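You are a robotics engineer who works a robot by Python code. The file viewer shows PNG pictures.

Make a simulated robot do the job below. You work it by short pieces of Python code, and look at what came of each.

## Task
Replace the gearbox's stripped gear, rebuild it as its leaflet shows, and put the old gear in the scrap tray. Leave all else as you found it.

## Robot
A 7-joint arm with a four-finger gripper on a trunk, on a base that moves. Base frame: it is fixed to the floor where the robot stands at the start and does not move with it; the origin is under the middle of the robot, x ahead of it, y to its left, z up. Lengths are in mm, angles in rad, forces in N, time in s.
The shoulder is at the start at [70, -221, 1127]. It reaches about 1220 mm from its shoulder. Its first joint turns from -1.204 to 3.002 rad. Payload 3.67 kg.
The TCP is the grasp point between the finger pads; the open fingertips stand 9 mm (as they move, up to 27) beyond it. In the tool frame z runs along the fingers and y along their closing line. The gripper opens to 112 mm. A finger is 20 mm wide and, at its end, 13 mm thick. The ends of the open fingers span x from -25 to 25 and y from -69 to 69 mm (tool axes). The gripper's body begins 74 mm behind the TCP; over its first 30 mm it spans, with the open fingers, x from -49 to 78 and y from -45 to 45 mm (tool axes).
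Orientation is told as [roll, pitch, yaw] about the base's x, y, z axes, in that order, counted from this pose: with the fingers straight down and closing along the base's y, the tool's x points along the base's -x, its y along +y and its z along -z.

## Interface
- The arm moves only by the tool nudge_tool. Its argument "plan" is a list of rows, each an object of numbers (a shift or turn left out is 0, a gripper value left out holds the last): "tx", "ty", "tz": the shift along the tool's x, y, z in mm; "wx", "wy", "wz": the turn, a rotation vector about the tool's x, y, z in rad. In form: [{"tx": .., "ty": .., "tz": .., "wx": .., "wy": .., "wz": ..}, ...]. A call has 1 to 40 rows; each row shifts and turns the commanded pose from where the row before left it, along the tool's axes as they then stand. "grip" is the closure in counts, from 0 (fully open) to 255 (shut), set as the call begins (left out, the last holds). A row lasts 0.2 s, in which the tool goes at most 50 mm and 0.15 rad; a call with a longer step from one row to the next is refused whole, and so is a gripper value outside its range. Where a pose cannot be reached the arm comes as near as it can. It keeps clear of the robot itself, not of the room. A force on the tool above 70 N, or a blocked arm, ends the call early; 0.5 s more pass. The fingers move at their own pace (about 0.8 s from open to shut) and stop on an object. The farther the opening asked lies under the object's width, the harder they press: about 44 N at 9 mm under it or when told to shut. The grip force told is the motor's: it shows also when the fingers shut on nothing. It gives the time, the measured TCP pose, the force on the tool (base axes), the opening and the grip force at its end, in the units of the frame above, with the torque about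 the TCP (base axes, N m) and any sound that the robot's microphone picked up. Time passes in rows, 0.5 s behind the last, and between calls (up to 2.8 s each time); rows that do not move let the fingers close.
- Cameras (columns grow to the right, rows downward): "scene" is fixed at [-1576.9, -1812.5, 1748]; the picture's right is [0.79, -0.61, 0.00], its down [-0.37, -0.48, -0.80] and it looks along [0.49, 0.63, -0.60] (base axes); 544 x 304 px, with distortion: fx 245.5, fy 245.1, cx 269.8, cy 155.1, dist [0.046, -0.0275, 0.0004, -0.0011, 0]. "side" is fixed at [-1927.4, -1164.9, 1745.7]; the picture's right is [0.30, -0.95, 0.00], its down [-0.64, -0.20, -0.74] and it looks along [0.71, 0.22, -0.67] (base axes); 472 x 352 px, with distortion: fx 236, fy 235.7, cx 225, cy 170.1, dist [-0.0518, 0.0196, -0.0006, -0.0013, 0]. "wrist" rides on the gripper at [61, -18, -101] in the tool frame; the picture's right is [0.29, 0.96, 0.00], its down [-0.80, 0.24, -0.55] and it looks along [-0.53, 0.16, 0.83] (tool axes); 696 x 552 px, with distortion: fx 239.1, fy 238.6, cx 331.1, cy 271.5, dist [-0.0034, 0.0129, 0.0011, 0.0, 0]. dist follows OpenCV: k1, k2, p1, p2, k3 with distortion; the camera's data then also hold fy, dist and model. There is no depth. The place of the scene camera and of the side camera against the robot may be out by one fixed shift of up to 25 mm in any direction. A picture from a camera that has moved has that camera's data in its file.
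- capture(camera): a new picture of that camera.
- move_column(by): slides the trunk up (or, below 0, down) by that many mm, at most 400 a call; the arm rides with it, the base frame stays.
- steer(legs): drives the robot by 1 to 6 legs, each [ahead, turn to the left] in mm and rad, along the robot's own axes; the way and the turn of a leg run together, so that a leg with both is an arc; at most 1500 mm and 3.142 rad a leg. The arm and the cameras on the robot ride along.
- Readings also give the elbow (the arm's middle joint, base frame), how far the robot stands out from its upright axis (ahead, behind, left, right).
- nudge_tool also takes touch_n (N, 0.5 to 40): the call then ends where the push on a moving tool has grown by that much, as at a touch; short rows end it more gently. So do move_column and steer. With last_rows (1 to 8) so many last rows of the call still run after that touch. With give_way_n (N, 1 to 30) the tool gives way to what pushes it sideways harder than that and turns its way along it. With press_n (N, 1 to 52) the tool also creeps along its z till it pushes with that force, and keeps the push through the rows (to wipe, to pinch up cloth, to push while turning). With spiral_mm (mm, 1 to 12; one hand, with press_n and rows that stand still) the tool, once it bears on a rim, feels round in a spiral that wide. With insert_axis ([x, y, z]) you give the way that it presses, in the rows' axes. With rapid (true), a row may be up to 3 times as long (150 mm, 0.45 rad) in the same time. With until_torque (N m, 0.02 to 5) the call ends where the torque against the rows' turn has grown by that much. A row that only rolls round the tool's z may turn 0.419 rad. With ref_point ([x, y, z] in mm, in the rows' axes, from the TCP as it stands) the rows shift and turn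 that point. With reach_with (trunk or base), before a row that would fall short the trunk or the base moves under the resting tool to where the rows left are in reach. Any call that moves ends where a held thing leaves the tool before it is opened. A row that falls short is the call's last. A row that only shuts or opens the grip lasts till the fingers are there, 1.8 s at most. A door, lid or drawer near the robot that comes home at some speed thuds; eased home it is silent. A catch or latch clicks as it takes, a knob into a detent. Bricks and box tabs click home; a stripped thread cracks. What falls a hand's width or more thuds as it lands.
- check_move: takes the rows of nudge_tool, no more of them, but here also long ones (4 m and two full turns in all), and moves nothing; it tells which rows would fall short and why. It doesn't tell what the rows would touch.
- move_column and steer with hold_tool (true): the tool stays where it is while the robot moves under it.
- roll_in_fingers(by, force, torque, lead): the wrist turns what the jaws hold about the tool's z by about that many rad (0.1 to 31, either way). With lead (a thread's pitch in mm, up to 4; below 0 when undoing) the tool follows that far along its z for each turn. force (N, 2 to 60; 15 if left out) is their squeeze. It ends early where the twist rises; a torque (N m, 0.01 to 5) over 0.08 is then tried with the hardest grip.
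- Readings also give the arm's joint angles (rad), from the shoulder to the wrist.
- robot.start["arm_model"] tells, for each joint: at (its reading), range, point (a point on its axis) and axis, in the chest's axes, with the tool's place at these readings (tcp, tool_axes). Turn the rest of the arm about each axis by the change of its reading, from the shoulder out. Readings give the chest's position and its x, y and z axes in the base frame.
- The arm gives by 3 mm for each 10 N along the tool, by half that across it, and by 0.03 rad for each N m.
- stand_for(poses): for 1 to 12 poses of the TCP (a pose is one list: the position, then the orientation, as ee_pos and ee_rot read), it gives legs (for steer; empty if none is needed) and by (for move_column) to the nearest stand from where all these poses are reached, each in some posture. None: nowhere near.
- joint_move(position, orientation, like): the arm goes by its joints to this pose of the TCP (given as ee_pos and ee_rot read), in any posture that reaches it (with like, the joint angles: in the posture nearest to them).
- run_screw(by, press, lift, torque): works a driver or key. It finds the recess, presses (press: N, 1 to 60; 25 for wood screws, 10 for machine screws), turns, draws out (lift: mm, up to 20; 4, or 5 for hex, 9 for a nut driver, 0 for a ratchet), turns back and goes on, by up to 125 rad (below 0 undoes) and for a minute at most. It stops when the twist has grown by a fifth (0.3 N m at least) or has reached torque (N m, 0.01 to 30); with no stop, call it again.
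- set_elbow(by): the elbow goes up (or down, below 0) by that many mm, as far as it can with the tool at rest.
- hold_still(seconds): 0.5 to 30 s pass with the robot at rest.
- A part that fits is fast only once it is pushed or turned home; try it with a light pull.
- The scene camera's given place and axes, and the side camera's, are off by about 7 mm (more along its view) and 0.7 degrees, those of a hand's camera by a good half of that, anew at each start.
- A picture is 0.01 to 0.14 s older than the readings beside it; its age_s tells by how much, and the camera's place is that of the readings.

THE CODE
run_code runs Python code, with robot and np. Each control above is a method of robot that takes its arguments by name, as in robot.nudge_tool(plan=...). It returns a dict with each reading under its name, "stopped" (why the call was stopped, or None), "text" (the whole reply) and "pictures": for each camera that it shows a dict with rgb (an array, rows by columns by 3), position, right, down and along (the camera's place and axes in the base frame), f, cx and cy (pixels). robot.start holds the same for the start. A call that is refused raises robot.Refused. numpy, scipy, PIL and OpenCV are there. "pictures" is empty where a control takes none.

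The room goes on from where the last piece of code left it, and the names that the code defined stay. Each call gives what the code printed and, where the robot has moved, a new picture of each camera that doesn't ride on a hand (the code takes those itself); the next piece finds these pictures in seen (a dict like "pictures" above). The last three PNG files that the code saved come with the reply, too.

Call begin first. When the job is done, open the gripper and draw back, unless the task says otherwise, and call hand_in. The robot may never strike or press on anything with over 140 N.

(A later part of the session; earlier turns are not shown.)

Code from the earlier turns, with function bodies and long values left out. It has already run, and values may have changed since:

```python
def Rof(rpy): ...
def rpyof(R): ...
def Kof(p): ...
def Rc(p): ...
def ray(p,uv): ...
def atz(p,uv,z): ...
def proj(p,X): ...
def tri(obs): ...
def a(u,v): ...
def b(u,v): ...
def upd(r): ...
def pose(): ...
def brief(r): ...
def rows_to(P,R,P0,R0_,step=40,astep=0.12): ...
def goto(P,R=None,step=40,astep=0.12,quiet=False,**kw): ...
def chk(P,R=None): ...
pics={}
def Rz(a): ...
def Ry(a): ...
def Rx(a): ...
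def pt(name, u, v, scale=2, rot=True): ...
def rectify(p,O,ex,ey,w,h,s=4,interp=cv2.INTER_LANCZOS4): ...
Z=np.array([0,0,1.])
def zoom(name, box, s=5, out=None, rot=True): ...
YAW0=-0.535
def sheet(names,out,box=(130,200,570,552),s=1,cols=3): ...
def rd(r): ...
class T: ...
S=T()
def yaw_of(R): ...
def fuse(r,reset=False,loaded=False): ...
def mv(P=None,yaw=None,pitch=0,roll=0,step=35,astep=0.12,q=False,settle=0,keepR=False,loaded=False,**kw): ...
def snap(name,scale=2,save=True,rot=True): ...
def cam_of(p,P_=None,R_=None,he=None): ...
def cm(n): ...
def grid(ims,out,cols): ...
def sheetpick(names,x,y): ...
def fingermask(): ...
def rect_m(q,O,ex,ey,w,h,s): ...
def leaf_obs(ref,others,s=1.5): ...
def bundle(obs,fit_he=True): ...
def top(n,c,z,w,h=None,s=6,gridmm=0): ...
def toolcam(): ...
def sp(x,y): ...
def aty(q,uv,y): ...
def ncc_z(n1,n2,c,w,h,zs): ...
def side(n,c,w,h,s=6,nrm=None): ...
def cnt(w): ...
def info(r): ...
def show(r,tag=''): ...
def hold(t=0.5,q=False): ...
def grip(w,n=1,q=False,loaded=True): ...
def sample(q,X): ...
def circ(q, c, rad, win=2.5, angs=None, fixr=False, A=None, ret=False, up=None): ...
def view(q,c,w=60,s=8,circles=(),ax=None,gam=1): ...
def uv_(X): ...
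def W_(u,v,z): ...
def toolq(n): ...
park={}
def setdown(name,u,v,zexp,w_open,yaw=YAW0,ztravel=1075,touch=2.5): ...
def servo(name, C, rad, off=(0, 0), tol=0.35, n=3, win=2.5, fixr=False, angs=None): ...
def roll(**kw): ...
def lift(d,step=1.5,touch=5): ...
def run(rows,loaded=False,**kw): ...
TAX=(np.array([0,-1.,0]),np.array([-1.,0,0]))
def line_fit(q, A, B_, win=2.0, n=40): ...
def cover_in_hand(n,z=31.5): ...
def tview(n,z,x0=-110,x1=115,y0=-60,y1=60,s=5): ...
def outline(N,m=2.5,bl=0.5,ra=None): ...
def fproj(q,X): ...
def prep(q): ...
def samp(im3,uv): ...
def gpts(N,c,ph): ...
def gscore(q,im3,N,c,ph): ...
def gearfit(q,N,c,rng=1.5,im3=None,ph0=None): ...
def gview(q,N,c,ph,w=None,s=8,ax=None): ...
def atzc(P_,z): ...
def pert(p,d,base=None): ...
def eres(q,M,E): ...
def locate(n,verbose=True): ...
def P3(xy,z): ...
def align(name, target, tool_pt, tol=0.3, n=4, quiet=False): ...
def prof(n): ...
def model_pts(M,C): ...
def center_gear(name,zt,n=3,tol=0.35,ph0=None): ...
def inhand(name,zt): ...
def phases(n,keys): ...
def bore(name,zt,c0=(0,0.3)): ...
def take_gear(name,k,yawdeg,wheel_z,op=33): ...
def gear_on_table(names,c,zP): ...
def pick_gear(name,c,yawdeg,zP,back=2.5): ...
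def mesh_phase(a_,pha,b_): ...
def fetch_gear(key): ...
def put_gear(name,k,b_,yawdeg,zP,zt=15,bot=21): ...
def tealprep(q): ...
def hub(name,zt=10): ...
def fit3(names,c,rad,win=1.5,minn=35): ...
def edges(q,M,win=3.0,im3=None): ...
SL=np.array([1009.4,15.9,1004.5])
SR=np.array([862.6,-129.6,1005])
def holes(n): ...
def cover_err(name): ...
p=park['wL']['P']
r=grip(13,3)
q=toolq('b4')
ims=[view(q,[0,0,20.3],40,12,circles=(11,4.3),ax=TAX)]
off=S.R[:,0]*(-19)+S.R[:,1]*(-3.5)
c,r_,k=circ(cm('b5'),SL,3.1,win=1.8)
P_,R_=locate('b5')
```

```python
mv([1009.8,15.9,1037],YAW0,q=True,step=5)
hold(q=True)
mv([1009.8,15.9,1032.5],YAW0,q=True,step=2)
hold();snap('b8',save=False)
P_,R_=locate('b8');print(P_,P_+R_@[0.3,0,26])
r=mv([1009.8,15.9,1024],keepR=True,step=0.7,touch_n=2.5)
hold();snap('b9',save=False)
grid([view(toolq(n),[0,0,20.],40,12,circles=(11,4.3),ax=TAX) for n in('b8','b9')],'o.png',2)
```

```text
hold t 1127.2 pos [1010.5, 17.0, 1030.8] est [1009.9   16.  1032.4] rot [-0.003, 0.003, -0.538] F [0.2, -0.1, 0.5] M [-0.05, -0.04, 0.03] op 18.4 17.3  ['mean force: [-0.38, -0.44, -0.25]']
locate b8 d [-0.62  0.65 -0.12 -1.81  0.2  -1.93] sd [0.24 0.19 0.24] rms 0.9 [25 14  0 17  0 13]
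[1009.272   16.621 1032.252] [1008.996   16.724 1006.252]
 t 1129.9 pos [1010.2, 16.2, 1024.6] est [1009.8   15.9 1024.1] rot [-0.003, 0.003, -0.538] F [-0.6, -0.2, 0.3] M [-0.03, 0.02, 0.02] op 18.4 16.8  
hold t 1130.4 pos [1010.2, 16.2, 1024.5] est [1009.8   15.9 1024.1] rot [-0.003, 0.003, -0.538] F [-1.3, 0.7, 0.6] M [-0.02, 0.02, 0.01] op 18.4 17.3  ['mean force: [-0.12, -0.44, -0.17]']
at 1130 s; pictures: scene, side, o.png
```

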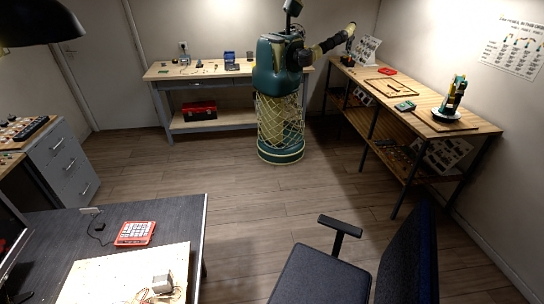

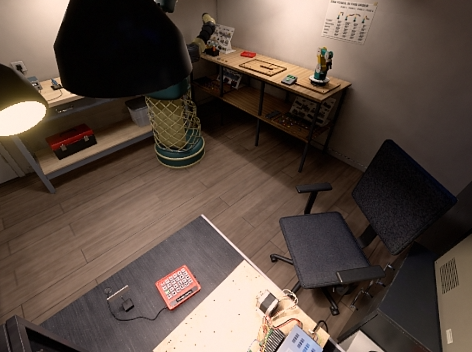

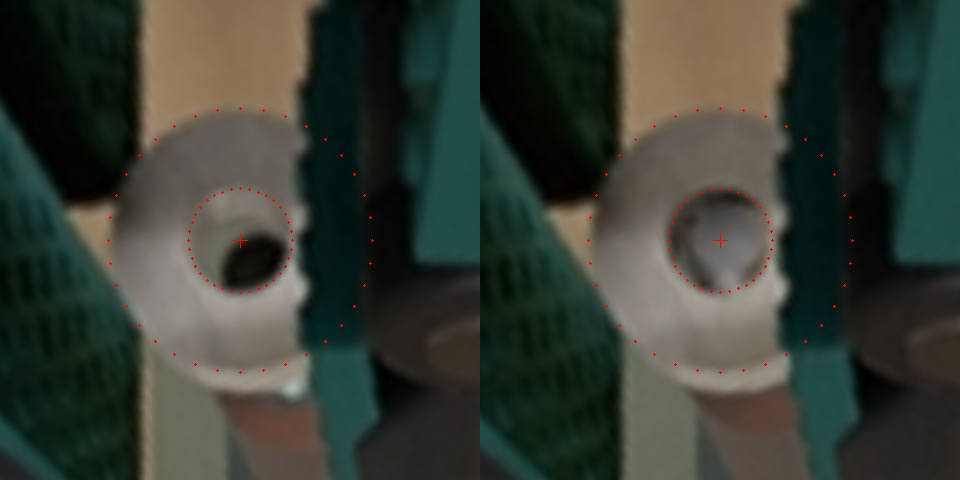

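```python
r=mv([1009.7,15.7,1010.5],keepR=True,step=0.8,touch_n=4)
hold();snap('b10',save=False)
ims=[view(toolq('b10'),[0,0,20.],40,12,circles=(11,4.3),ax=TAX)]
if r['stopped'] and S.P[2]<1015:
    grip(30,2)
    mv(S.P+Z*12,keepR=True,step=4,q=True)
    hold(q=True);snap('b11',save=False)
    print(circ(cm('b11'),SL,3.1,win=1.5),circ(cm('b11'),[SL[0],SL[1],993.5],11,win=1.5))
    ims.append(view(cm('b11'),[SL[0],SL[1],993.5],40,12,circles=(11,4)))
grid(ims,'o.png',2)
```

```text
t 1134.2 pos [1010.5, 16.7, 1013.9] est [1009.7   15.8 1013.9] rot [-0.001, 0.003, -0.538] F [-0.5, -0.3, 1.1] M [0.06, -0.02, -0.02] op 18.4 17.3 stopped in row 16: TOUCH 
hold t 1134.7 pos [1010.5, 16.6, 1013.9] est [1009.7   15.8 1013.9] rot [-0.001, 0.003, -0.538] F [0.1, 0.2, 0.9] M [0.03, -0.01, 0.01] op 18.4 17.1  ['mean force: [-0.1, -0.06, 1.23]']
grip t 1135.4 pos [1010.0, 17.0, 1013.5] est [1009.7   15.8 1013.9] rot [-0.001, 0.003, -0.538] F [-0.1, -0.4, -0.8] M [0.02, 0.03, 0.04] op 30.1 0.1  ['mean force: [-0.2, 0.32, 0.05]']
(array([1009.716,   15.338, 1004.5  ]), np.float64(3.7505060929193754), 41) (array([1009.762,   16.212,  993.5  ]), np.float64(11.77197578257542), 46)
at 1137 s; pictures: scene, side, o.png
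```

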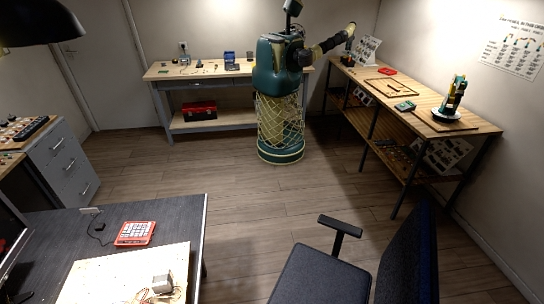

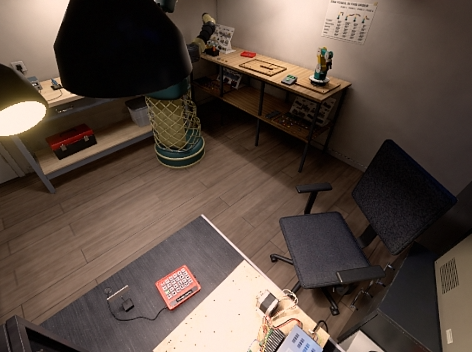

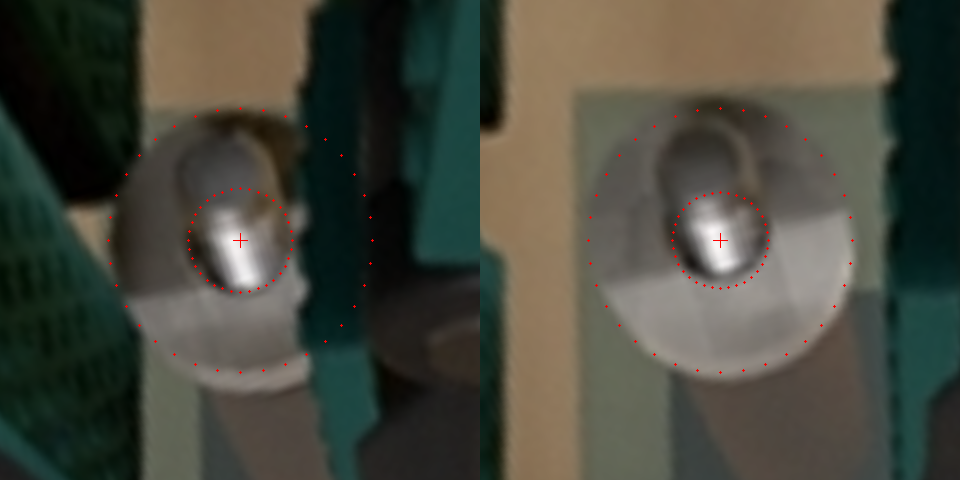

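```python
mv([S.P[0],S.P[1],1075],q=True,step=20)
grip(37,1,q=True,loaded=False)
p=park['nutL']['P']
mv([p[0],p[1],1075],YAW0,q=True,step=30)
mv([p[0],p[1],920],YAW0,q=True,step=30)
hold(q=True)
c=servo('c1',[p[0],p[1],875.5],13.1,win=3,n=1)
ims=[view(cm('c1'),c,40,12,circles=(13.1,4))]
if np.linalg.norm(c[:2]-p[:2])<4:
    mv([c[0],c[1],904],YAW0,q=True,step=8)
    c=servo('c2',c,13.1,win=2.5)
    ims.append(view(cm('c2'),c,40,12,circles=(13.1,4)))
grid(ims,'o.png',2)
```

```text
servo [ 727.74 -323.7   875.5 ] 13.06 62 err [0.28 0.78]
servo [ 727.35 -324.44  875.5 ] 13.23 52 err [-0.4 -0.7]
servo [ 726.96 -325.13  875.5 ] 13.2 56 err [-0.42 -0.76]
servo [ 727.37 -324.47  875.5 ] 13.17 63 err [0.25 0.57]
at 1148 s; pictures: scene, side, o.png
```

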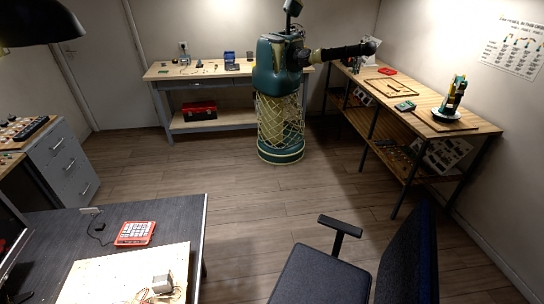

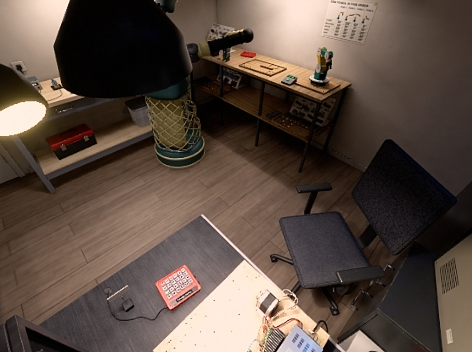

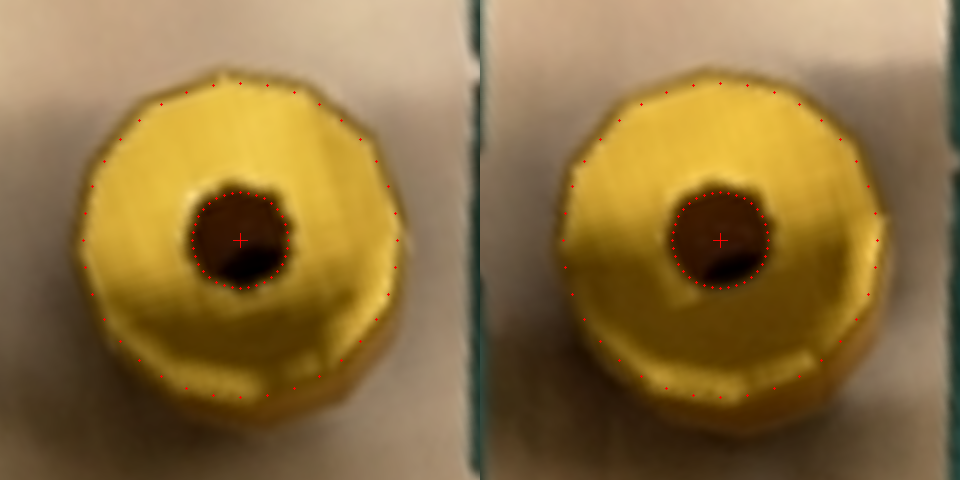

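```python
mv([727.3,-324.5,900],-0.43,q=True,step=4)
r=mv([727.3,-324.5,890.3],keepR=True,step=1.5,touch_n=3)
hold(q=True);snap('c3',save=False)
ims=[view(toolq('c3'),[0,0,14.8],40,12,circles=(13.1,4),ax=TAX)]
grip(30,2);r=grip(18,3)
assert 22<r['opening']<27
mv(S.P+Z*10,keepR=True,step=3,q=True)
mv(S.P+Z*30,keepR=True,step=15,q=True)
hold()
snap('c4')
q=toolq('c4')
for z in (14,15,16):
    print(z,circ(q,[0,0,z],13.1,win=1.5),circ(q,[0,0,z],4.3,win=1.5))
ims.append(view(q,[0,0,14.8],40,12,circles=(13.1,4),ax=TAX))
grid(ims,'o.png',2)
```

```text
t 1150.3 pos [728.7, -323.1, 889.3] est [ 727.4 -324.4  890.2] rot [0.002, 0.001, -0.431] F [0.3, -0.1, 0.4] M [-0.02, 0.0, -0.02] op 37.1 0.0  
grip t 1151.7 pos [728.8, -323.2, 889.1] est [ 727.4 -324.4  890.2] rot [0.0, -0.002, -0.43] F [-0.2, 0.2, 0.4] M [0.03, -0.01, -0.02] op 30.1 0.1  ['mean force: [0.19, -0.05, 0.11]']
grip t 1152.7 pos [729.4, -324.8, 889.2] est [ 727.4 -324.4  890.2] rot [0.0, -0.002, -0.43] F [-0.2, 0.2, -0.6] M [0.01, -0.01, -0.01] op 23.9 21.8  ['mean force: [-0.21, -0.22, 0.29]']
hold t 1155.5 pos [728.0, -325.6, 930.7] est [ 727.6 -324.4  930.2] rot [0.0, -0.002, -0.43] F [0.6, 0.1, -1.2] M [-0.03, 0.02, 0.03] op 23.9 21.3  ['mean force: [-0.14, -0.19, -0.44]']
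14 (array([-0.411,  0.227, 14.   ]), np.float64(13.461010284884216), 41) (array([-0.36,  0.31, 14.  ]), np.float64(4.339208585712177), 63)
15 (array([-0.887,  0.371, 15.   ]), np.float64(13.561578279196446), 41) (array([-0.84 ,  0.486, 15.   ]), np.float64(4.374714706189557), 62)
16 (array([-1.327,  0.56 , 16.   ]), np.float64(13.643091282769095), 45) (array([-1.306,  0.654, 16.   ]), np.float64(4.415564165631813), 62)
at 1155 s; pictures: scene, side, c4.png, o.png
```

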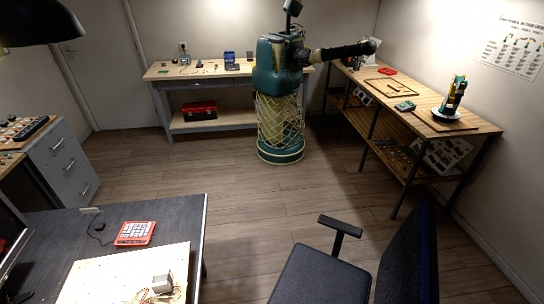

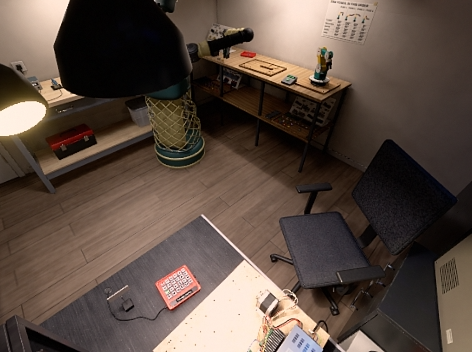

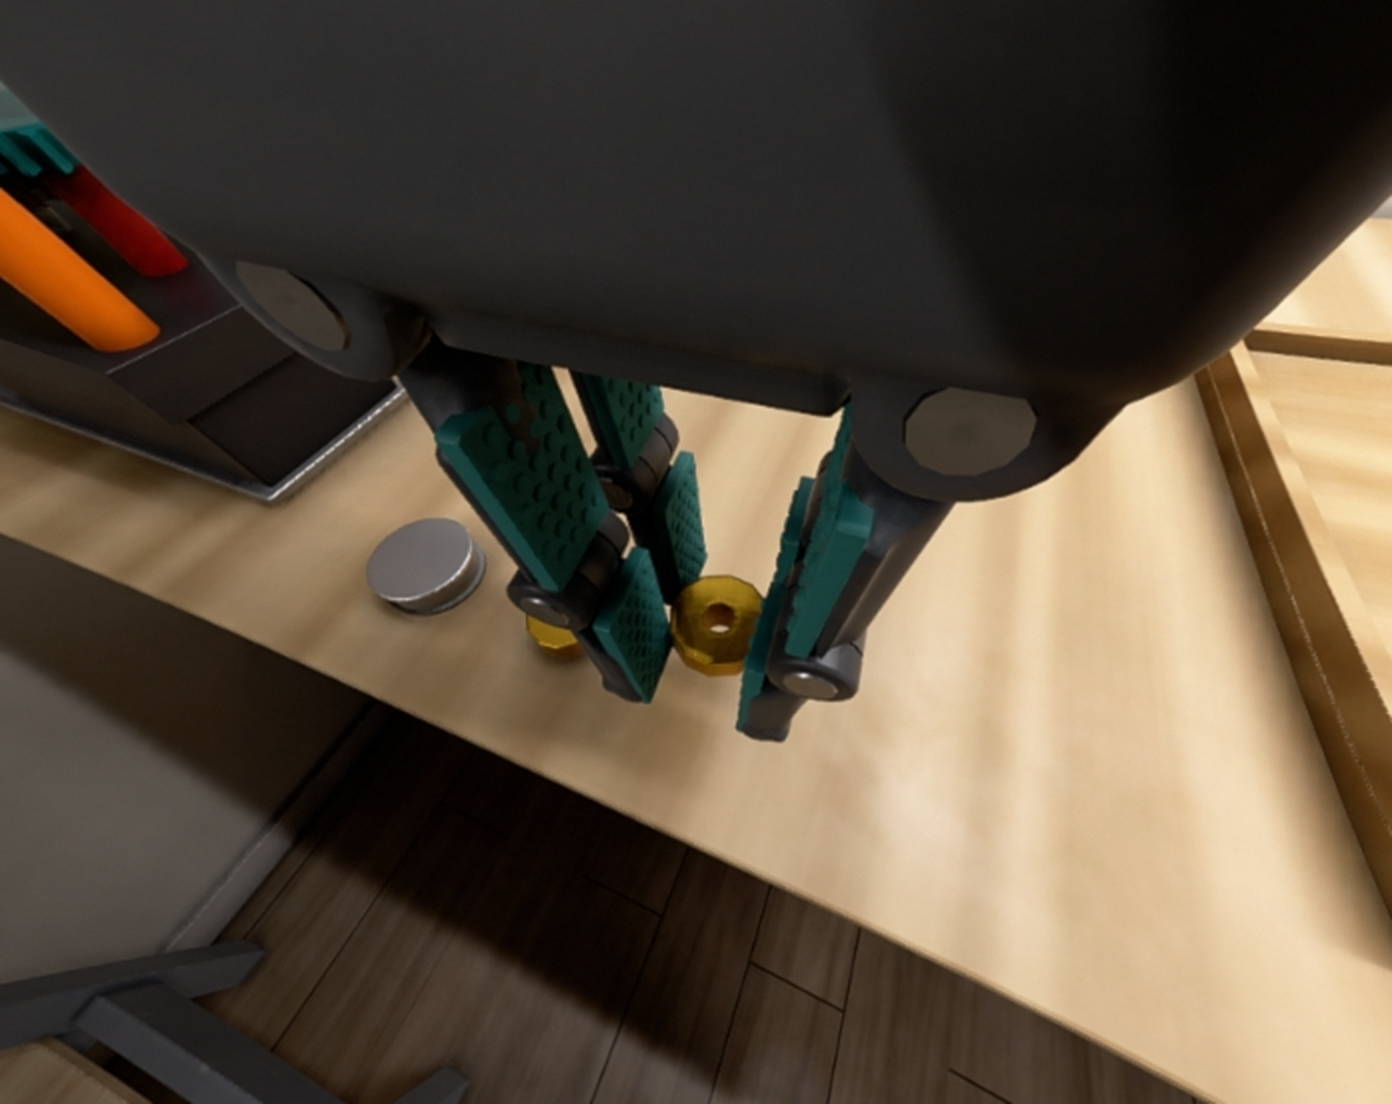

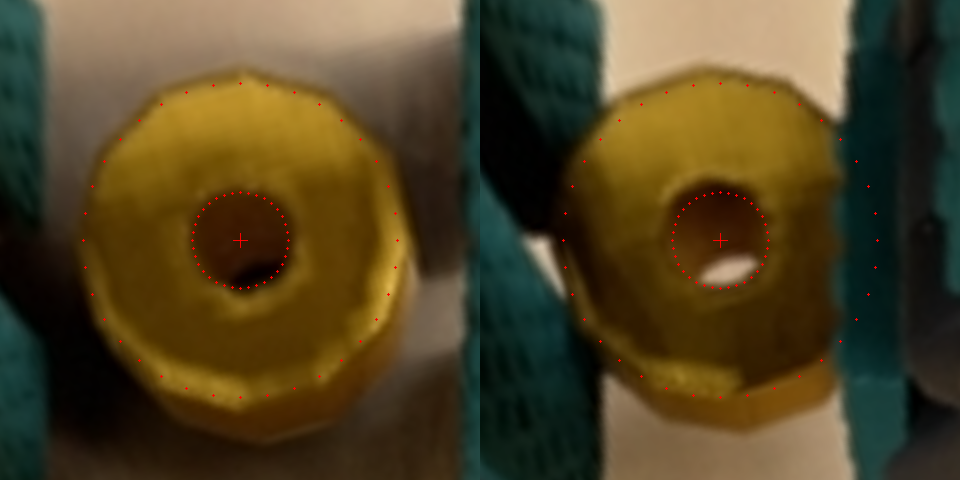

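```python
mv([S.P[0],S.P[1],1075],keepR=True,q=True,step=30)
YN=-0.43
off=S.R[:,0]*(-22)+S.R[:,1]*(-3.5);off[2]=0
mv(P3(SL[:2],1075)+off,YN,q=True,step=30)
mv(P3(SL[:2],1038)+off,YN,q=True,step=10)
hold();snap('c5',save=False)
c,r_,k=circ(cm('c5'),SL,3.1,win=1.8);print(c,r_,k)
P_,R_=locate('c5');print(P_-S.P)
ims=[view(cm('c5'),SL,30,16,circles=(3.1,4,))]
mv([1009.8,15.9,1038],YN,q=True,step=5)
hold(q=True)
mv([1009.8,15.9,1034],YN,q=True,step=2)
hold();snap('c6',save=False)
P_,R_=locate('c6');print(P_,P_+R_@[-0.1,0.2,27])
ims.append(view(toolq('c6'),[0,0,13.5],40,12,circles=(13.1,4),ax=TAX))
grid(ims,'o.png',2)
```

```text
hold t 1162.3 pos [1026.8, 3.7, 1037.1] est [1027.8    3.6 1037.9] rot [0.0, -0.002, -0.43] F [0.4, -0.8, -0.1] M [0.0, 0.01, -0.03] op 23.9 21.2  ['mean force: [0.09, 0.05, -0.53]']
[1011.059   15.566 1004.5  ] 2.8933485423917644 67
locate c5 d [-1.02 -0.44  0.98  2.89  1.11 -1.18] sd [0.27 0.23 0.24] rms 0.77 [14 17  0 16  0 12]
[-1.015 -0.435  0.975]
hold t 1165.7 pos [1009.9, 17.5, 1033.6] est [1009.8   16.1 1034. ] rot [0.0, -0.002, -0.43] F [0.1, 0.5, -0.7] M [0.0, -0.01, 0.01] op 23.9 21.5  ['mean force: [-0.01, -0.26, -0.49]']
locate c6 d [-0.54  0.22 -0.03  0.59 -0.66 -1.64] sd [0.25 0.23 0.26] rms 0.7 [26 11  0 19  0  9]
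[1009.263   16.305 1033.931] [1009.455   16.461 1006.931]
at 1166 s; pictures: scene, side, o.png
```

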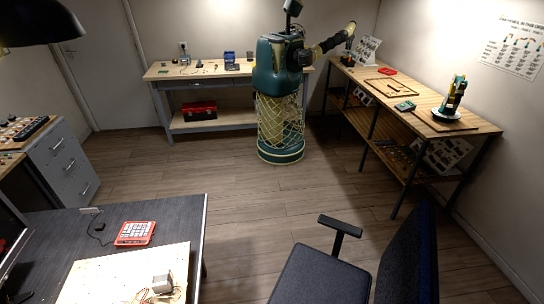

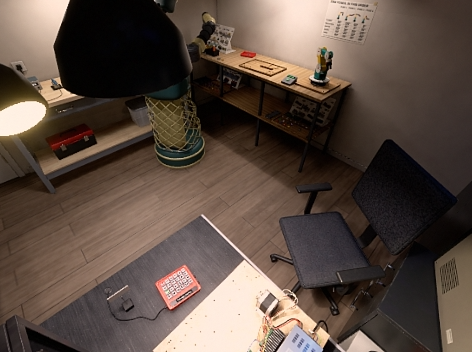

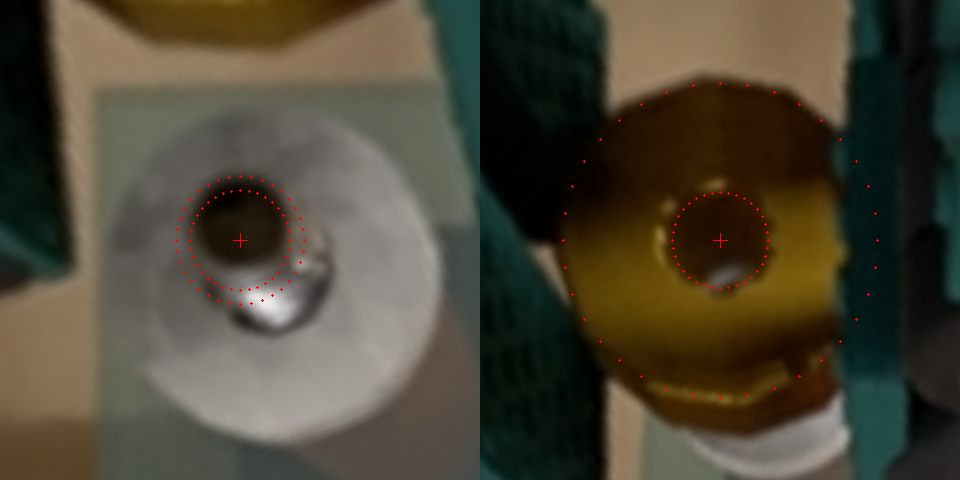

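```python
mv(S.P+[0.2,-0.55,0],keepR=True,q=True)
r=mv([S.P[0],S.P[1],1022],keepR=True,step=0.6,touch_n=3)
hold();snap('c7',save=False)
P_,R_=locate('c7');print(P_,P_+R_@[-0.1,0.2,27])
grid([view(toolq('c7'),[0,0,13.5],40,12,circles=(13.1,4),ax=TAX)],'o.png',1)
print(r['text'])
```

```text
t 1169.9 pos [1010.6, 16.4, 1024.8] est [1009.9   15.5 1024.8] rot [0.0, -0.002, -0.43] F [0.9, 0.1, -2.1] M [-0.05, -0.02, -0.02] op 23.9 20.9 stopped in row 16: TOUCH 
hold t 1170.4 pos [1010.6, 16.4, 1024.8] est [1009.9   15.5 1024.8] rot [0.0, -0.002, -0.43] F [-0.1, 0.5, -2.1] M [0.0, -0.01, 0.03] op 23.9 21.7  ['mean force: [0.37, 0.26, -2.12]']
locate c7 d [-0.02 -0.18  0.31  0.8  -1.34 -0.82] sd [0.23 0.19 0.25] rms 0.64 [24 13  0 19  0  9]
[1009.886   15.342 1025.109] [1010.097   15.504  998.11 ]
time_s: 1169.9
ee_pos: [1010.6, 16.4, 1024.8]
ee_rot: [0.0, -0.002, -0.43]
force: [0.9, 0.1, -2.1]
moment: [-0.05, -0.02, -0.02]
opening: 23.9
finger_force: 20.9
joint angles: [1.796, 0.028, 1.25, 0.6, 1.953, 1.581, -2.171]
elbow: [580.2, -198.3, 1227.2]
joints allow a turn about the tool's z of: [5.236, -0.698]
trunk travel left (down, up): [-570.0, 270.0]
robot x, y, heading: [0.3, 1.5, 0.004]
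stands out: [1063.0, 280.0, 300.0, 300.0]
chest position: [-0.2, -1.3, 1121.2]
chest axes: [[1.0, 0.0001, -0.0005], [-0.0001, 1.0, 0.0002], [0.0005, -0.0002, 1.0]]
stopped in row 16: the force on the tool changed by as much as was asked; the commanded pose now lies on the row's line, as far along as the tool got
at 1170 s; pictures: scene, side, o.png
```

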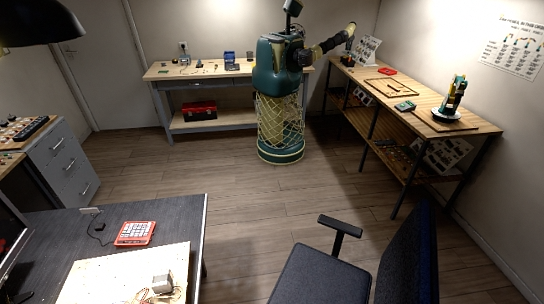

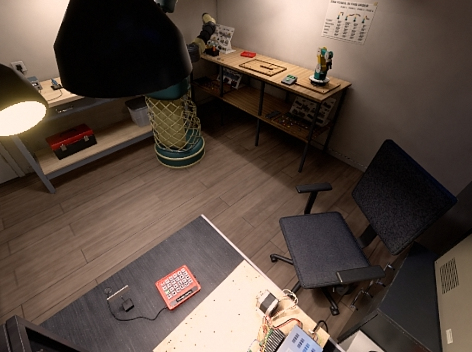

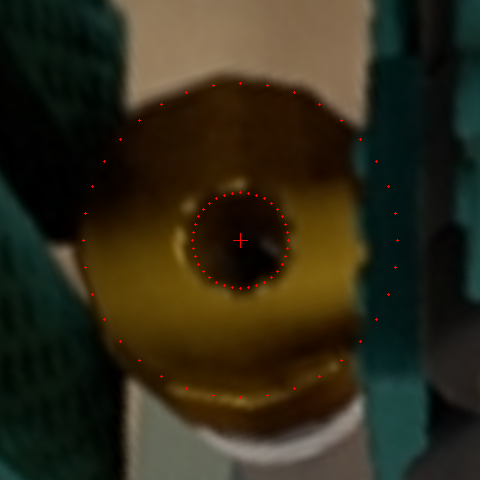

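```python
mv(S.P-Z*0.5,keepR=True,loaded=True)
n=20;a=0.13
rows=[dict(wz=a,tz=1.25*a/(2*np.pi)) for _ in range(n)]
r=run(rows,loaded=True,until_torque=0.1);show(r)
r=hold();print(S.yaw)
snap('c8')
```

```text
t 1170.9 pos [1010.5, 16.4, 1024.8] est [1009.9   15.5 1024.3] rot [0.001, -0.003, -0.43] F [4.0, 2.4, -0.4] M [-0.04, -0.06, 0.03] op 23.9 21.3  
 t 1175.2 pos [1010.6, 16.7, 1024.1] est [1009.9   15.5 1023.8] rot [0.002, 0.003, -3.033] F [5.0, 0.7, -0.6] M [0.03, 0.01, 0.02] op 23.9 21.3  
hold t 1175.7 pos [1010.6, 16.6, 1024.1] est [1009.9   15.5 1023.8] rot [0.002, 0.003, -3.033] F [3.9, 2.0, 0.2] M [0.02, -0.04, 0.04] op 23.9 21.4  ['mean force: [5.0, 0.72, 0.06]']
-3.0300000000000002
at 1176 s; pictures: scene, side, c8.png
```

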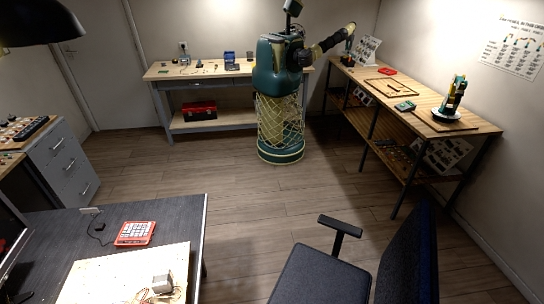

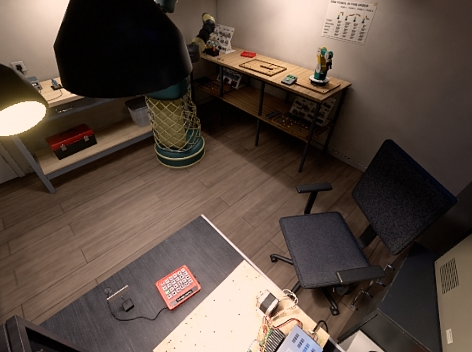

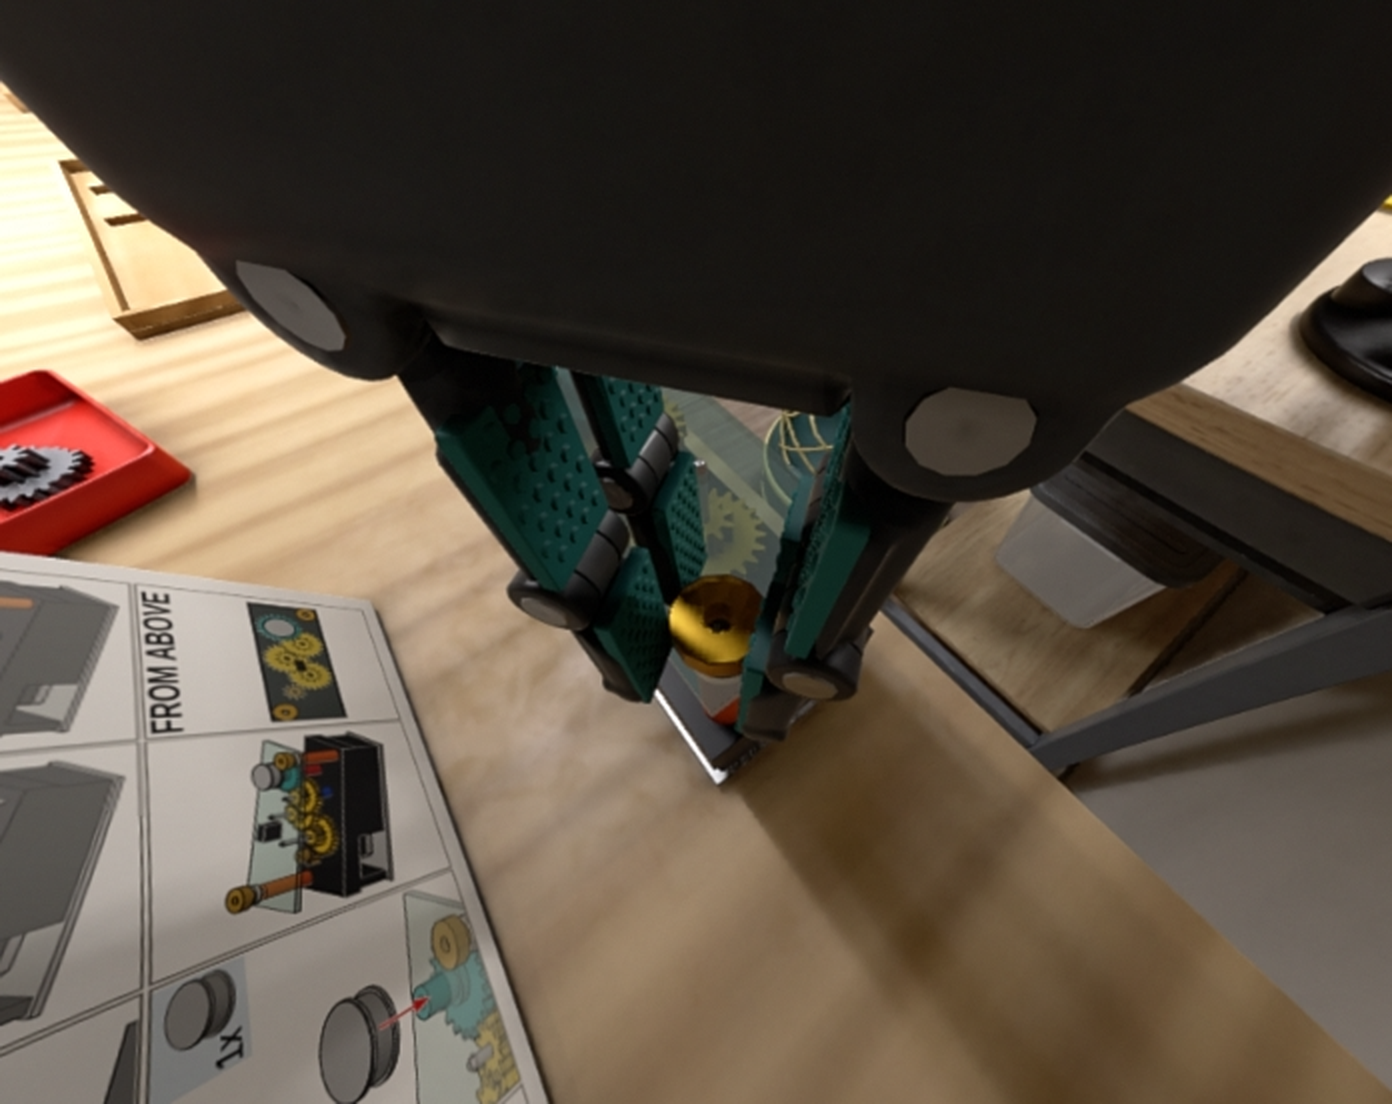

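```python
mv(S.P+[0.6,0.1,0],keepR=True,loaded=True);hold()
z0=S.P[2]
r=mv(S.P+Z*1.0,keepR=True,loaded=True,step=0.5);hold()
r=mv([S.P[0],S.P[1],z0],keepR=True,loaded=True,step=0.5);hold()
```

```text
t 1176.4 pos [1010.7, 16.6, 1024.1] est [1010.5   15.6 1023.8] rot [0.002, 0.004, -3.028] F [-1.2, 0.4, -1.0] M [0.03, 0.0, 0.0] op 23.9 20.6  
hold t 1176.9 pos [1010.7, 16.6, 1024.1] est [1010.5   15.6 1023.8] rot [0.002, 0.002, -3.028] F [-0.5, 0.7, -2.2] M [0.01, -0.02, -0.03] op 23.9 20.9  ['mean force: [-1.42, 1.04, -1.85]']
 t 1177.4 pos [1010.7, 16.6, 1024.1] est [1010.5   15.6 1024.8] rot [0.002, 0.002, -3.028] F [-2.9, 1.1, -5.1] M [-0.01, 0.03, -0.02] op 23.9 21.1  
hold t 1177.9 pos [1010.7, 16.6, 1024.1] est [1010.5   15.6 1024.8] rot [0.002, 0.002, -3.028] F [-2.6, 1.3, -4.1] M [0.02, 0.02, -0.01] op 23.9 21.0  ['mean force: [-2.6, 0.6, -4.02]']
 t 1178.6 pos [1010.7, 16.6, 1024.1] est [1010.5   15.6 1023.8] rot [0.0, 0.002, -3.028] F [-2.5, 1.2, -1.6] M [0.04, 0.03, 0.0] op 23.9 20.6  
hold t 1179.1 pos [1010.7, 16.6, 1024.1] est [1010.5   15.6 1023.8] rot [0.002, 0.002, -3.028] F [-2.6, 2.3, -2.4] M [0.0, 0.0, 0.01] op 23.9 20.5  ['mean force: [-1.82, 1.42, -2.51]']
at 1179 s; pictures: scene, side
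```

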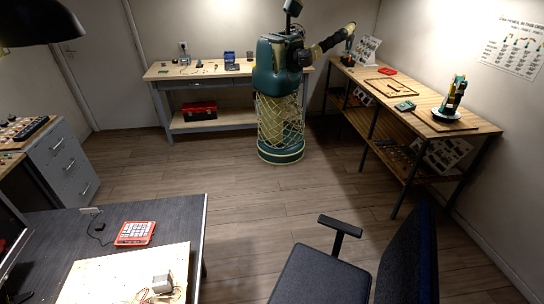

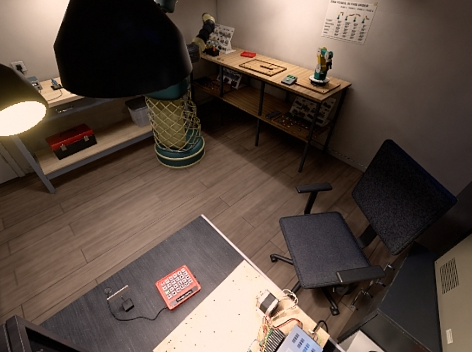

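```python
grip(37,2,loaded=False)
mv([1010.1,15.8,1024.6],-0.9,q=True)
hold()
r=roll(by=15,force=15,lead=1.25)
print(r['text'][-600:])
hold();snap('c9')
```

```text
grip t 1179.9 pos [1011.4, 14.8, 1025.5] est [1010.7   15.5 1024.1] rot [0.0, 0.002, -3.028] F [0.1, 0.0, -0.2] M [-0.01, 0.05, -0.06] op 36.7 0.0  ['mean force: [-0.27, 0.6, -0.42]']
hold t 1184.6 pos [1010.3, 15.6, 1026.0] est [1010.2   15.6 1024.7] rot [0.006, -0.001, -0.901] F [-0.2, -0.3, 0.4] M [-0.03, -0.01, -0.01] op 36.7 0.0  ['mean force: [0.18, -0.11, 0.19]']
roll t 1228.4 pos [1009.4, 15.7, 1022.6] est [1009.4   15.7 1022.6] rot [0.011, 0.007, 2.943] F [0.4, 1.2, 0.1] M [0.0, -0.02, 0.01] op 35.7 0.1  ['mean force: [0.27, -0.13, 0.08]', 'fingers rolled: 14.992', 'strokes: 6']
[1.784, 0.026, 1.285, 0.599, 1.908, 1.595, 0.744]
time_s: 1228.4
ee_pos: [1009.4, 15.7, 1022.6]
ee_rot: [0.011, 0.007, 2.943]
force: [0.4, 1.2, 0.1]
mean force: [0.27, -0.13, 0.08]
moment: [0.0, -0.02, 0.01]
opening: 35.7
finger_force: 0.1
joint angles: [1.784, 0.026, 1.285, 0.599, 1.908, 1.595, 0.744]
elbow: [579.3, -198.0, 1220.7]
trunk travel left (down, up): [-569.0, 271.0]
robot x, y, heading: [0.3, 1.5, 0.004]
stands out: [1099.0, 280.0, 300.0, 300.0]
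chest position: [0.8, -0.8, 1120.4]
chest axes: [[1.0, 0.0, -0.0003], [0.0, 1.0, 0.0002], [0.0003, -0.0002, 1.0]]
fingers rolled: 14.992
strokes: 6
hold t 1228.9 pos [1009.4, 15.6, 1022.6] est [1009.4   15.7 1022.6] rot [0.011, 0.007, 2.943] F [0.6, -0.7, 0.8] M [0.0, -0.01, -0.01] op 35.7 0.0  ['mean force: [-0.02, -0.22, 0.24]']
at 1229 s; pictures: scene, side, c9.png
```

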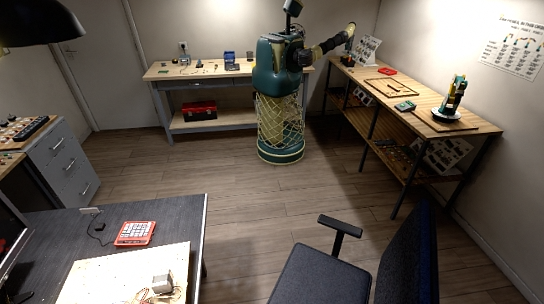

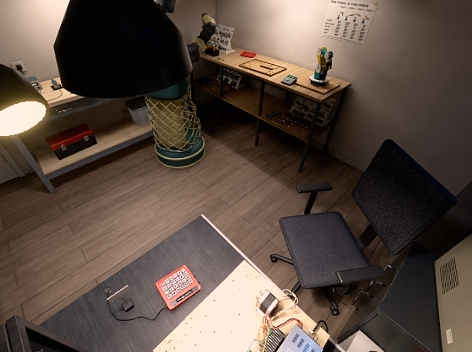

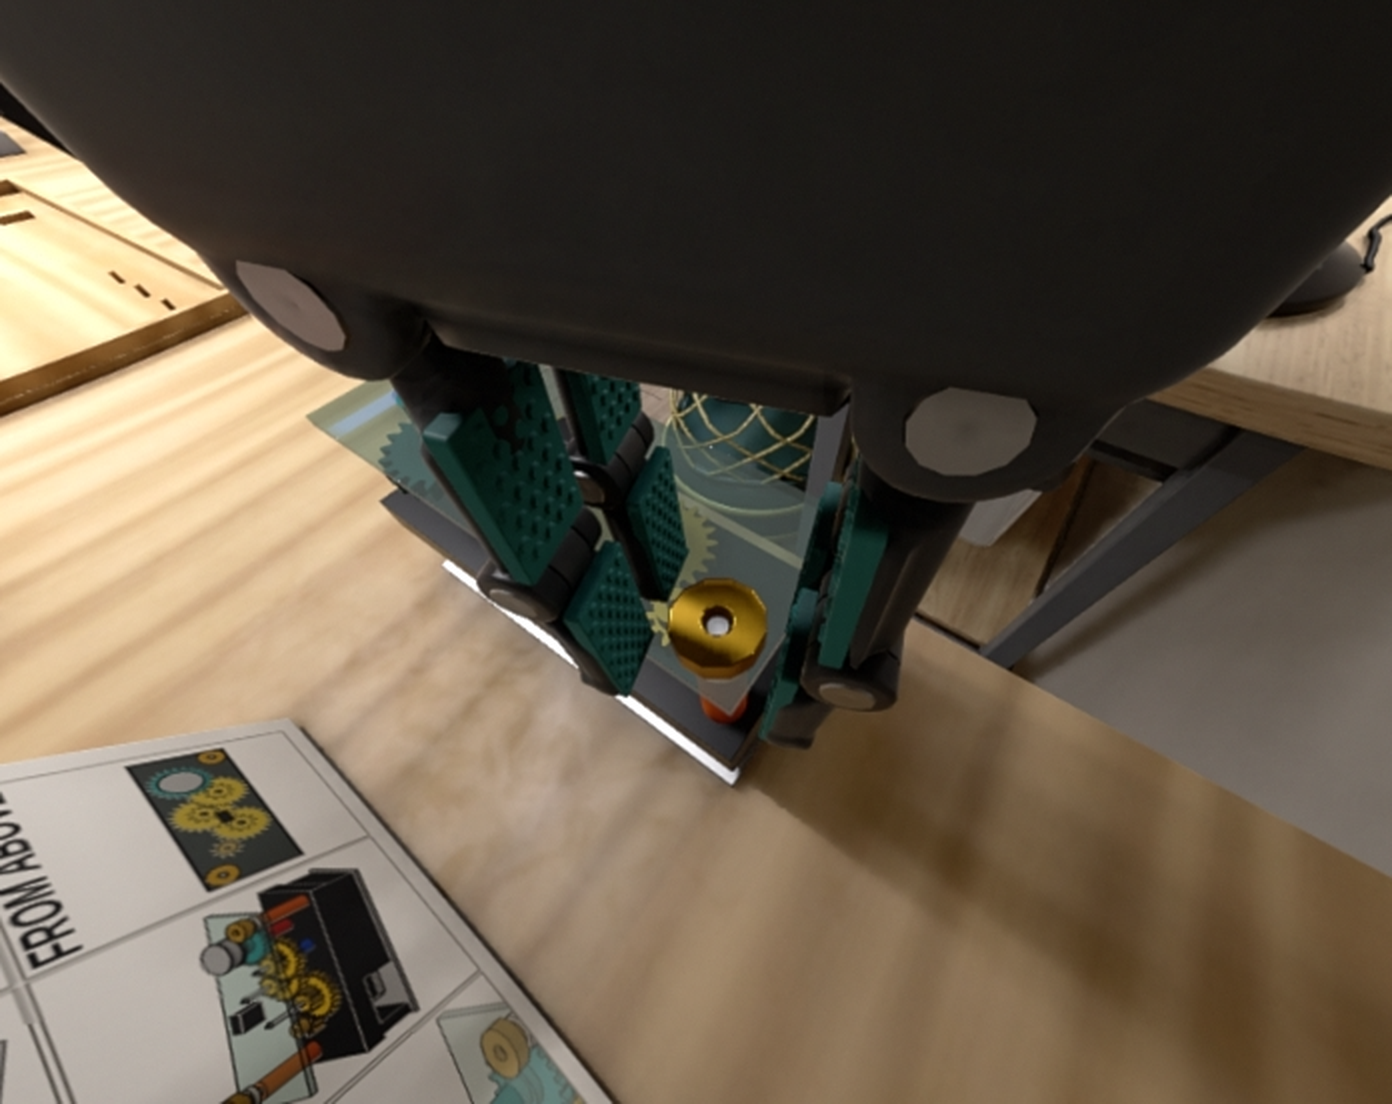

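```python
print(S.yaw)
mv([1010.1,15.8,1022.0],-0.9,q=True)
hold();snap('c10',save=False)
c,r_,k=circ(cm('c10'),[1009.8,15.8,1007.7],13.1,win=2);print(c,r_,k)
r=roll(by=16,force=15,lead=1.25)
print(r['text'][-400:])
hold();snap('c11',save=False)
grid([view(cm('c10'),c,40,12,circles=(13.1,4)),view(toolq('c11'),[0,0,14.5],40,12,circles=(13.1,4),ax=TAX)],'o.png',2)
```

```text
-3.340185307179586
hold t 1234.2 pos [1009.0, 15.2, 1022.8] est [1009.6   15.5 1022.3] rot [0.004, 0.002, -0.906] F [-0.2, 0.9, 0.1] M [0.01, 0.03, -0.06] op 35.7 0.0  ['mean force: [0.04, -0.13, -0.1]']
[1010.332   15.462 1007.7  ] 13.746042370695548 59
roll t 1302.5 pos [1010.5, 15.2, 1018.8] est [1010.5   15.2 1018.8] rot [0.004, 0.0, -0.612] F [-0.4, 0.9, 0.9] M [0.01, -0.03, 0.01] op 36.4 0.1 it turns too hard, or the strokes slip, at about 1.04 N m ['mean force: [-0.22, 0.02, 0.04]', 'fingers rolled: 11.188', 'strokes: 11', 'stopped: it turns too hard, or the strokes slip, at about 1.04 N m']
[1.735, 0.045, 1.44, 0.606, 1.766, 1.634, -1.972]
606, 1.766, 1.634, -1.972]
elbow: [589.9, -208.7, 1202.3]
trunk travel left (down, up): [-569.0, 271.0]
robot x, y, heading: [0.3, 1.5, 0.004]
stands out: [1065.0, 280.0, 300.0, 300.0]
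chest position: [0.8, -0.8, 1120.4]
chest axes: [[1.0, 0.0, -0.0003], [0.0, 1.0, 0.0002], [0.0003, -0.0002, 1.0]]
fingers rolled: 11.188
strokes: 11
stopped: it turns too hard, or the strokes slip, at about 1.04 N m
hold t 1303.0 pos [1010.5, 15.2, 1018.8] est [1010.5   15.2 1018.8] rot [0.004, 0.0, -0.612] F [-0.5, -1.0, -0.3] M [-0.01, -0.02, -0.01] op 36.4 0.0  ['mean force: [-0.14, -0.13, 0.18]']
at 1303 s; pictures: scene, side, o.png
```

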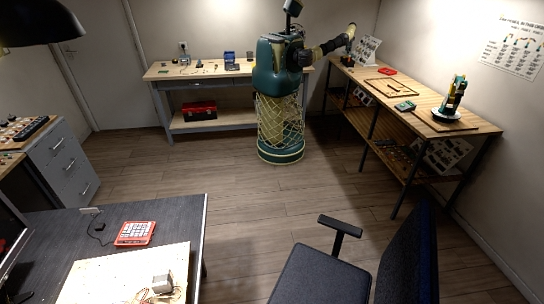

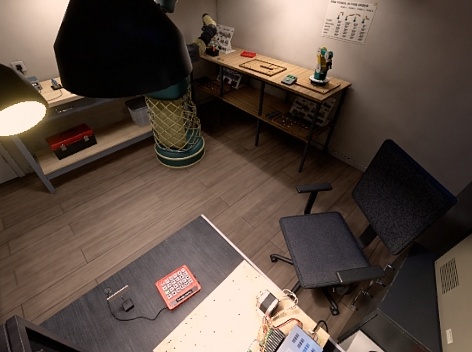

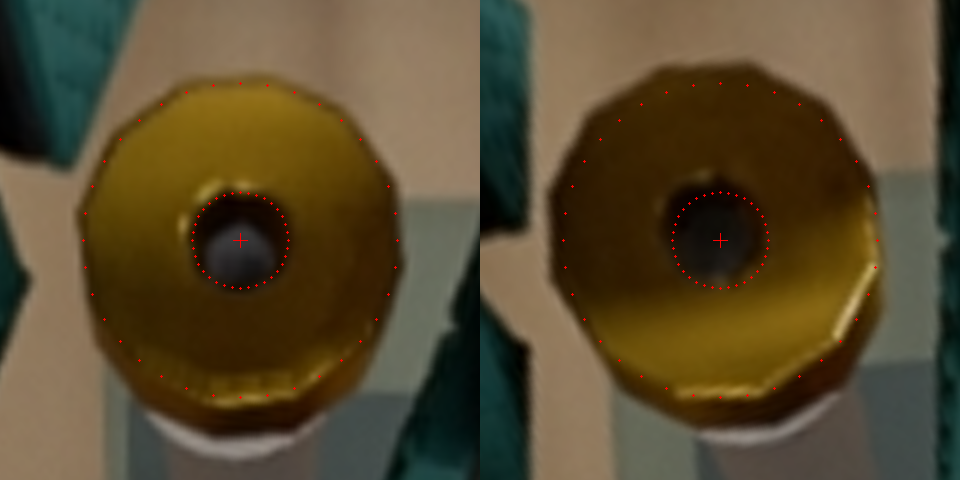

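```python
print(r['text'])
print(list(pics.keys()))
mv(S.P+Z*14,keepR=True,step=4,q=True)
mv([1009.8,15.9,1034],-1.6,q=True)
hold();snap('c12',save=False)
P_,R_=locate('c12')
for z in (1004.5,1005.5,1006.5):
    print(z,circ(cm('c12'),[1009.8,15.8,z],13.1,win=2),circ(cm('c12'),[1009.8,15.8,z],4.3,win=1.5))
grid([view(cm('c12'),[1009.8,15.8,1005.5],40,12,circles=(13.1,4))],'o.png',1)
```

```text
time_s: 1302.5
ee_pos: [1010.5, 15.2, 1018.8]
ee_rot: [0.004, 0.0, -0.612]
force: [-0.4, 0.9, 0.9]
mean force: [-0.22, 0.02, 0.04]
moment: [0.01, -0.03, 0.01]
opening: 36.4
finger_force: 0.1
joint angles: [1.735, 0.045, 1.44, 0.606, 1.766, 1.634, -1.972]
elbow: [589.9, -208.7, 1202.3]
trunk travel left (down, up): [-569.0, 271.0]
robot x, y, heading: [0.3, 1.5, 0.004]
stands out: [1065.0, 280.0, 300.0, 300.0]
chest position: [0.8, -0.8, 1120.4]
chest axes: [[1.0, 0.0, -0.0003], [0.0, 1.0, 0.0002], [0.0003, -0.0002, 1.0]]
fingers rolled: 11.188
strokes: 11
stopped: it turns too hard, or the strokes slip, at about 1.04 N m
['a1', 'a2', 'l1', 'l2', 'l3', 'g1', 't1', 't2', 'f1', 'c0', 'c1', 'c2', 'c3', 'c4', 'c5', 'c6', 'c7', 'c8', 'd0', 'd1', 'd2', 'd3', 'd4', 'd5', 'd6', 'd7', 'd8', 'd9', 'd10', 'd11', 'e0', 'e1', 'e2', 'e3', 'e4', 'e5', 'e6', 'e7', 'gr0', 'gr80', 'gr120', 'gr160', 'gr180', 'gr200', 'gr225', 'gr255', 'tb0', 'p0', 'p1', 'p2', 'p3', 'p4', 'p5', 'pul_down', 'pul_open', 'pul_up', 'n0', 'n1', 'n2', 'n3', 'n4', 'n5', 'n6', 'nutR_down', 'nutR_open', 'nutR_up', 'wR0', 'nl1', 'nl2', 'nl3', 'nl4', 'nutL_down', 'nutL_open', 'nutL_up', 'wR1', 'wR2', 'wR3', 'wR4', 'wR_down', 'wR_open', 'wR_up', 'wL2', 'wL3', 'wL4', 'wL_down', 'wL_open', 'wL_up', 'h0', 'h1', 'h2', 'h3', 'h4', 'h5', 'h6', 'h7', 'h8', 'h9', 'h10', 'h11', 'cover_down', 'cover_open', 'cover_up', 's0', 's1', 's2', 's3',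 's4', 's5', 's6', 's7', 't4a', 't4b', 't4c', 't4d', 't4e', 'teal_down', 'teal_open', 'teal_up', 'g3a', 'g3t', 'g3b', 'g3c', 'g3d', 'g3_down', 'g3_open', 'g3_up', 'g2a', 'g2b', 'g2c', 'g2d', 'g2_down', 'g2_open', 'g2_up', 'g1a', 'g1b', 'g1c', 'g1d0', 'g1d', 'b0', 'scrap_down', 'scrap_open', 'scrap_up', 'nw0', 'nw1', 'new_a', 'new_b', 'new_c', 'new_d', 'b1', 'i1', 'i1b', 'i1c', 'i1d', 'k1', 'g2_t', 'g2p_a', 'g2p_b', 'g2p_c', 'g2p_d', 'i2', 'i2d', 'k2', 'g3_t', 'g3p_a', 'g3p_b', 'g3p_c', 'g3p_d', 'i3', 'i3d', 'k3', 'teal_t', 'teal_b', 'teal_d', 'i4', 'i4d', 'v0', 'v1', 'v2', 'v3', 'v4', 'cv0', 'cv1', 'rc', 'rc2', 'cv2', 'cv3', 'cv4', 'cv5', 'cv6', 'cv7', 'cv8', 'a3', 'a4', 'a5', 'a6', 'a7', 'a8', 'a9', 'a10', 'a11', 'b2', 'b4', 'b5', 'b8', 'b9', 'b10', 'b11', 'c9', 'c10', 'c11']
hold t 1307.1 pos [1009.7, 14.9, 1033.8] est [1009.8   15.5 1034. ] rot [0.0, -0.002, -1.594] F [1.3, -0.7, -1.1] M [0.0, 0.0, -0.02] op 36.4 0.2  ['mean force: [0.0, -0.19, 0.01]']
locate c12 d [-0.4  -1.58  1.62 -2.46  0.55  3.55] sd [0.21 0.31 0.45] rms 1.08 [ 5  8  1  0  0 15]
1004.5 (array([1009.224,   16.024, 1004.5  ]), np.float64(12.308726102140302), 31) (array([1010.167,   12.472, 1004.5  ]), np.float64(3.186714658407145), 44)
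1005.5 (array([1009.449,   14.434, 1005.5  ]), np.float64(13.919889497460249), 29) (array([1010.038,   12.815, 1005.5  ]), np.float64(3.109893388521318), 50)
1006.5 (array([1009.359,   14.663, 1006.5  ]), np.float64(13.984011970832535), 30) (array([1009.905,   13.221, 1006.5  ]), np.float64(3.061428625267912), 72)
at 1307 s; pictures: scene, side, o.png
```

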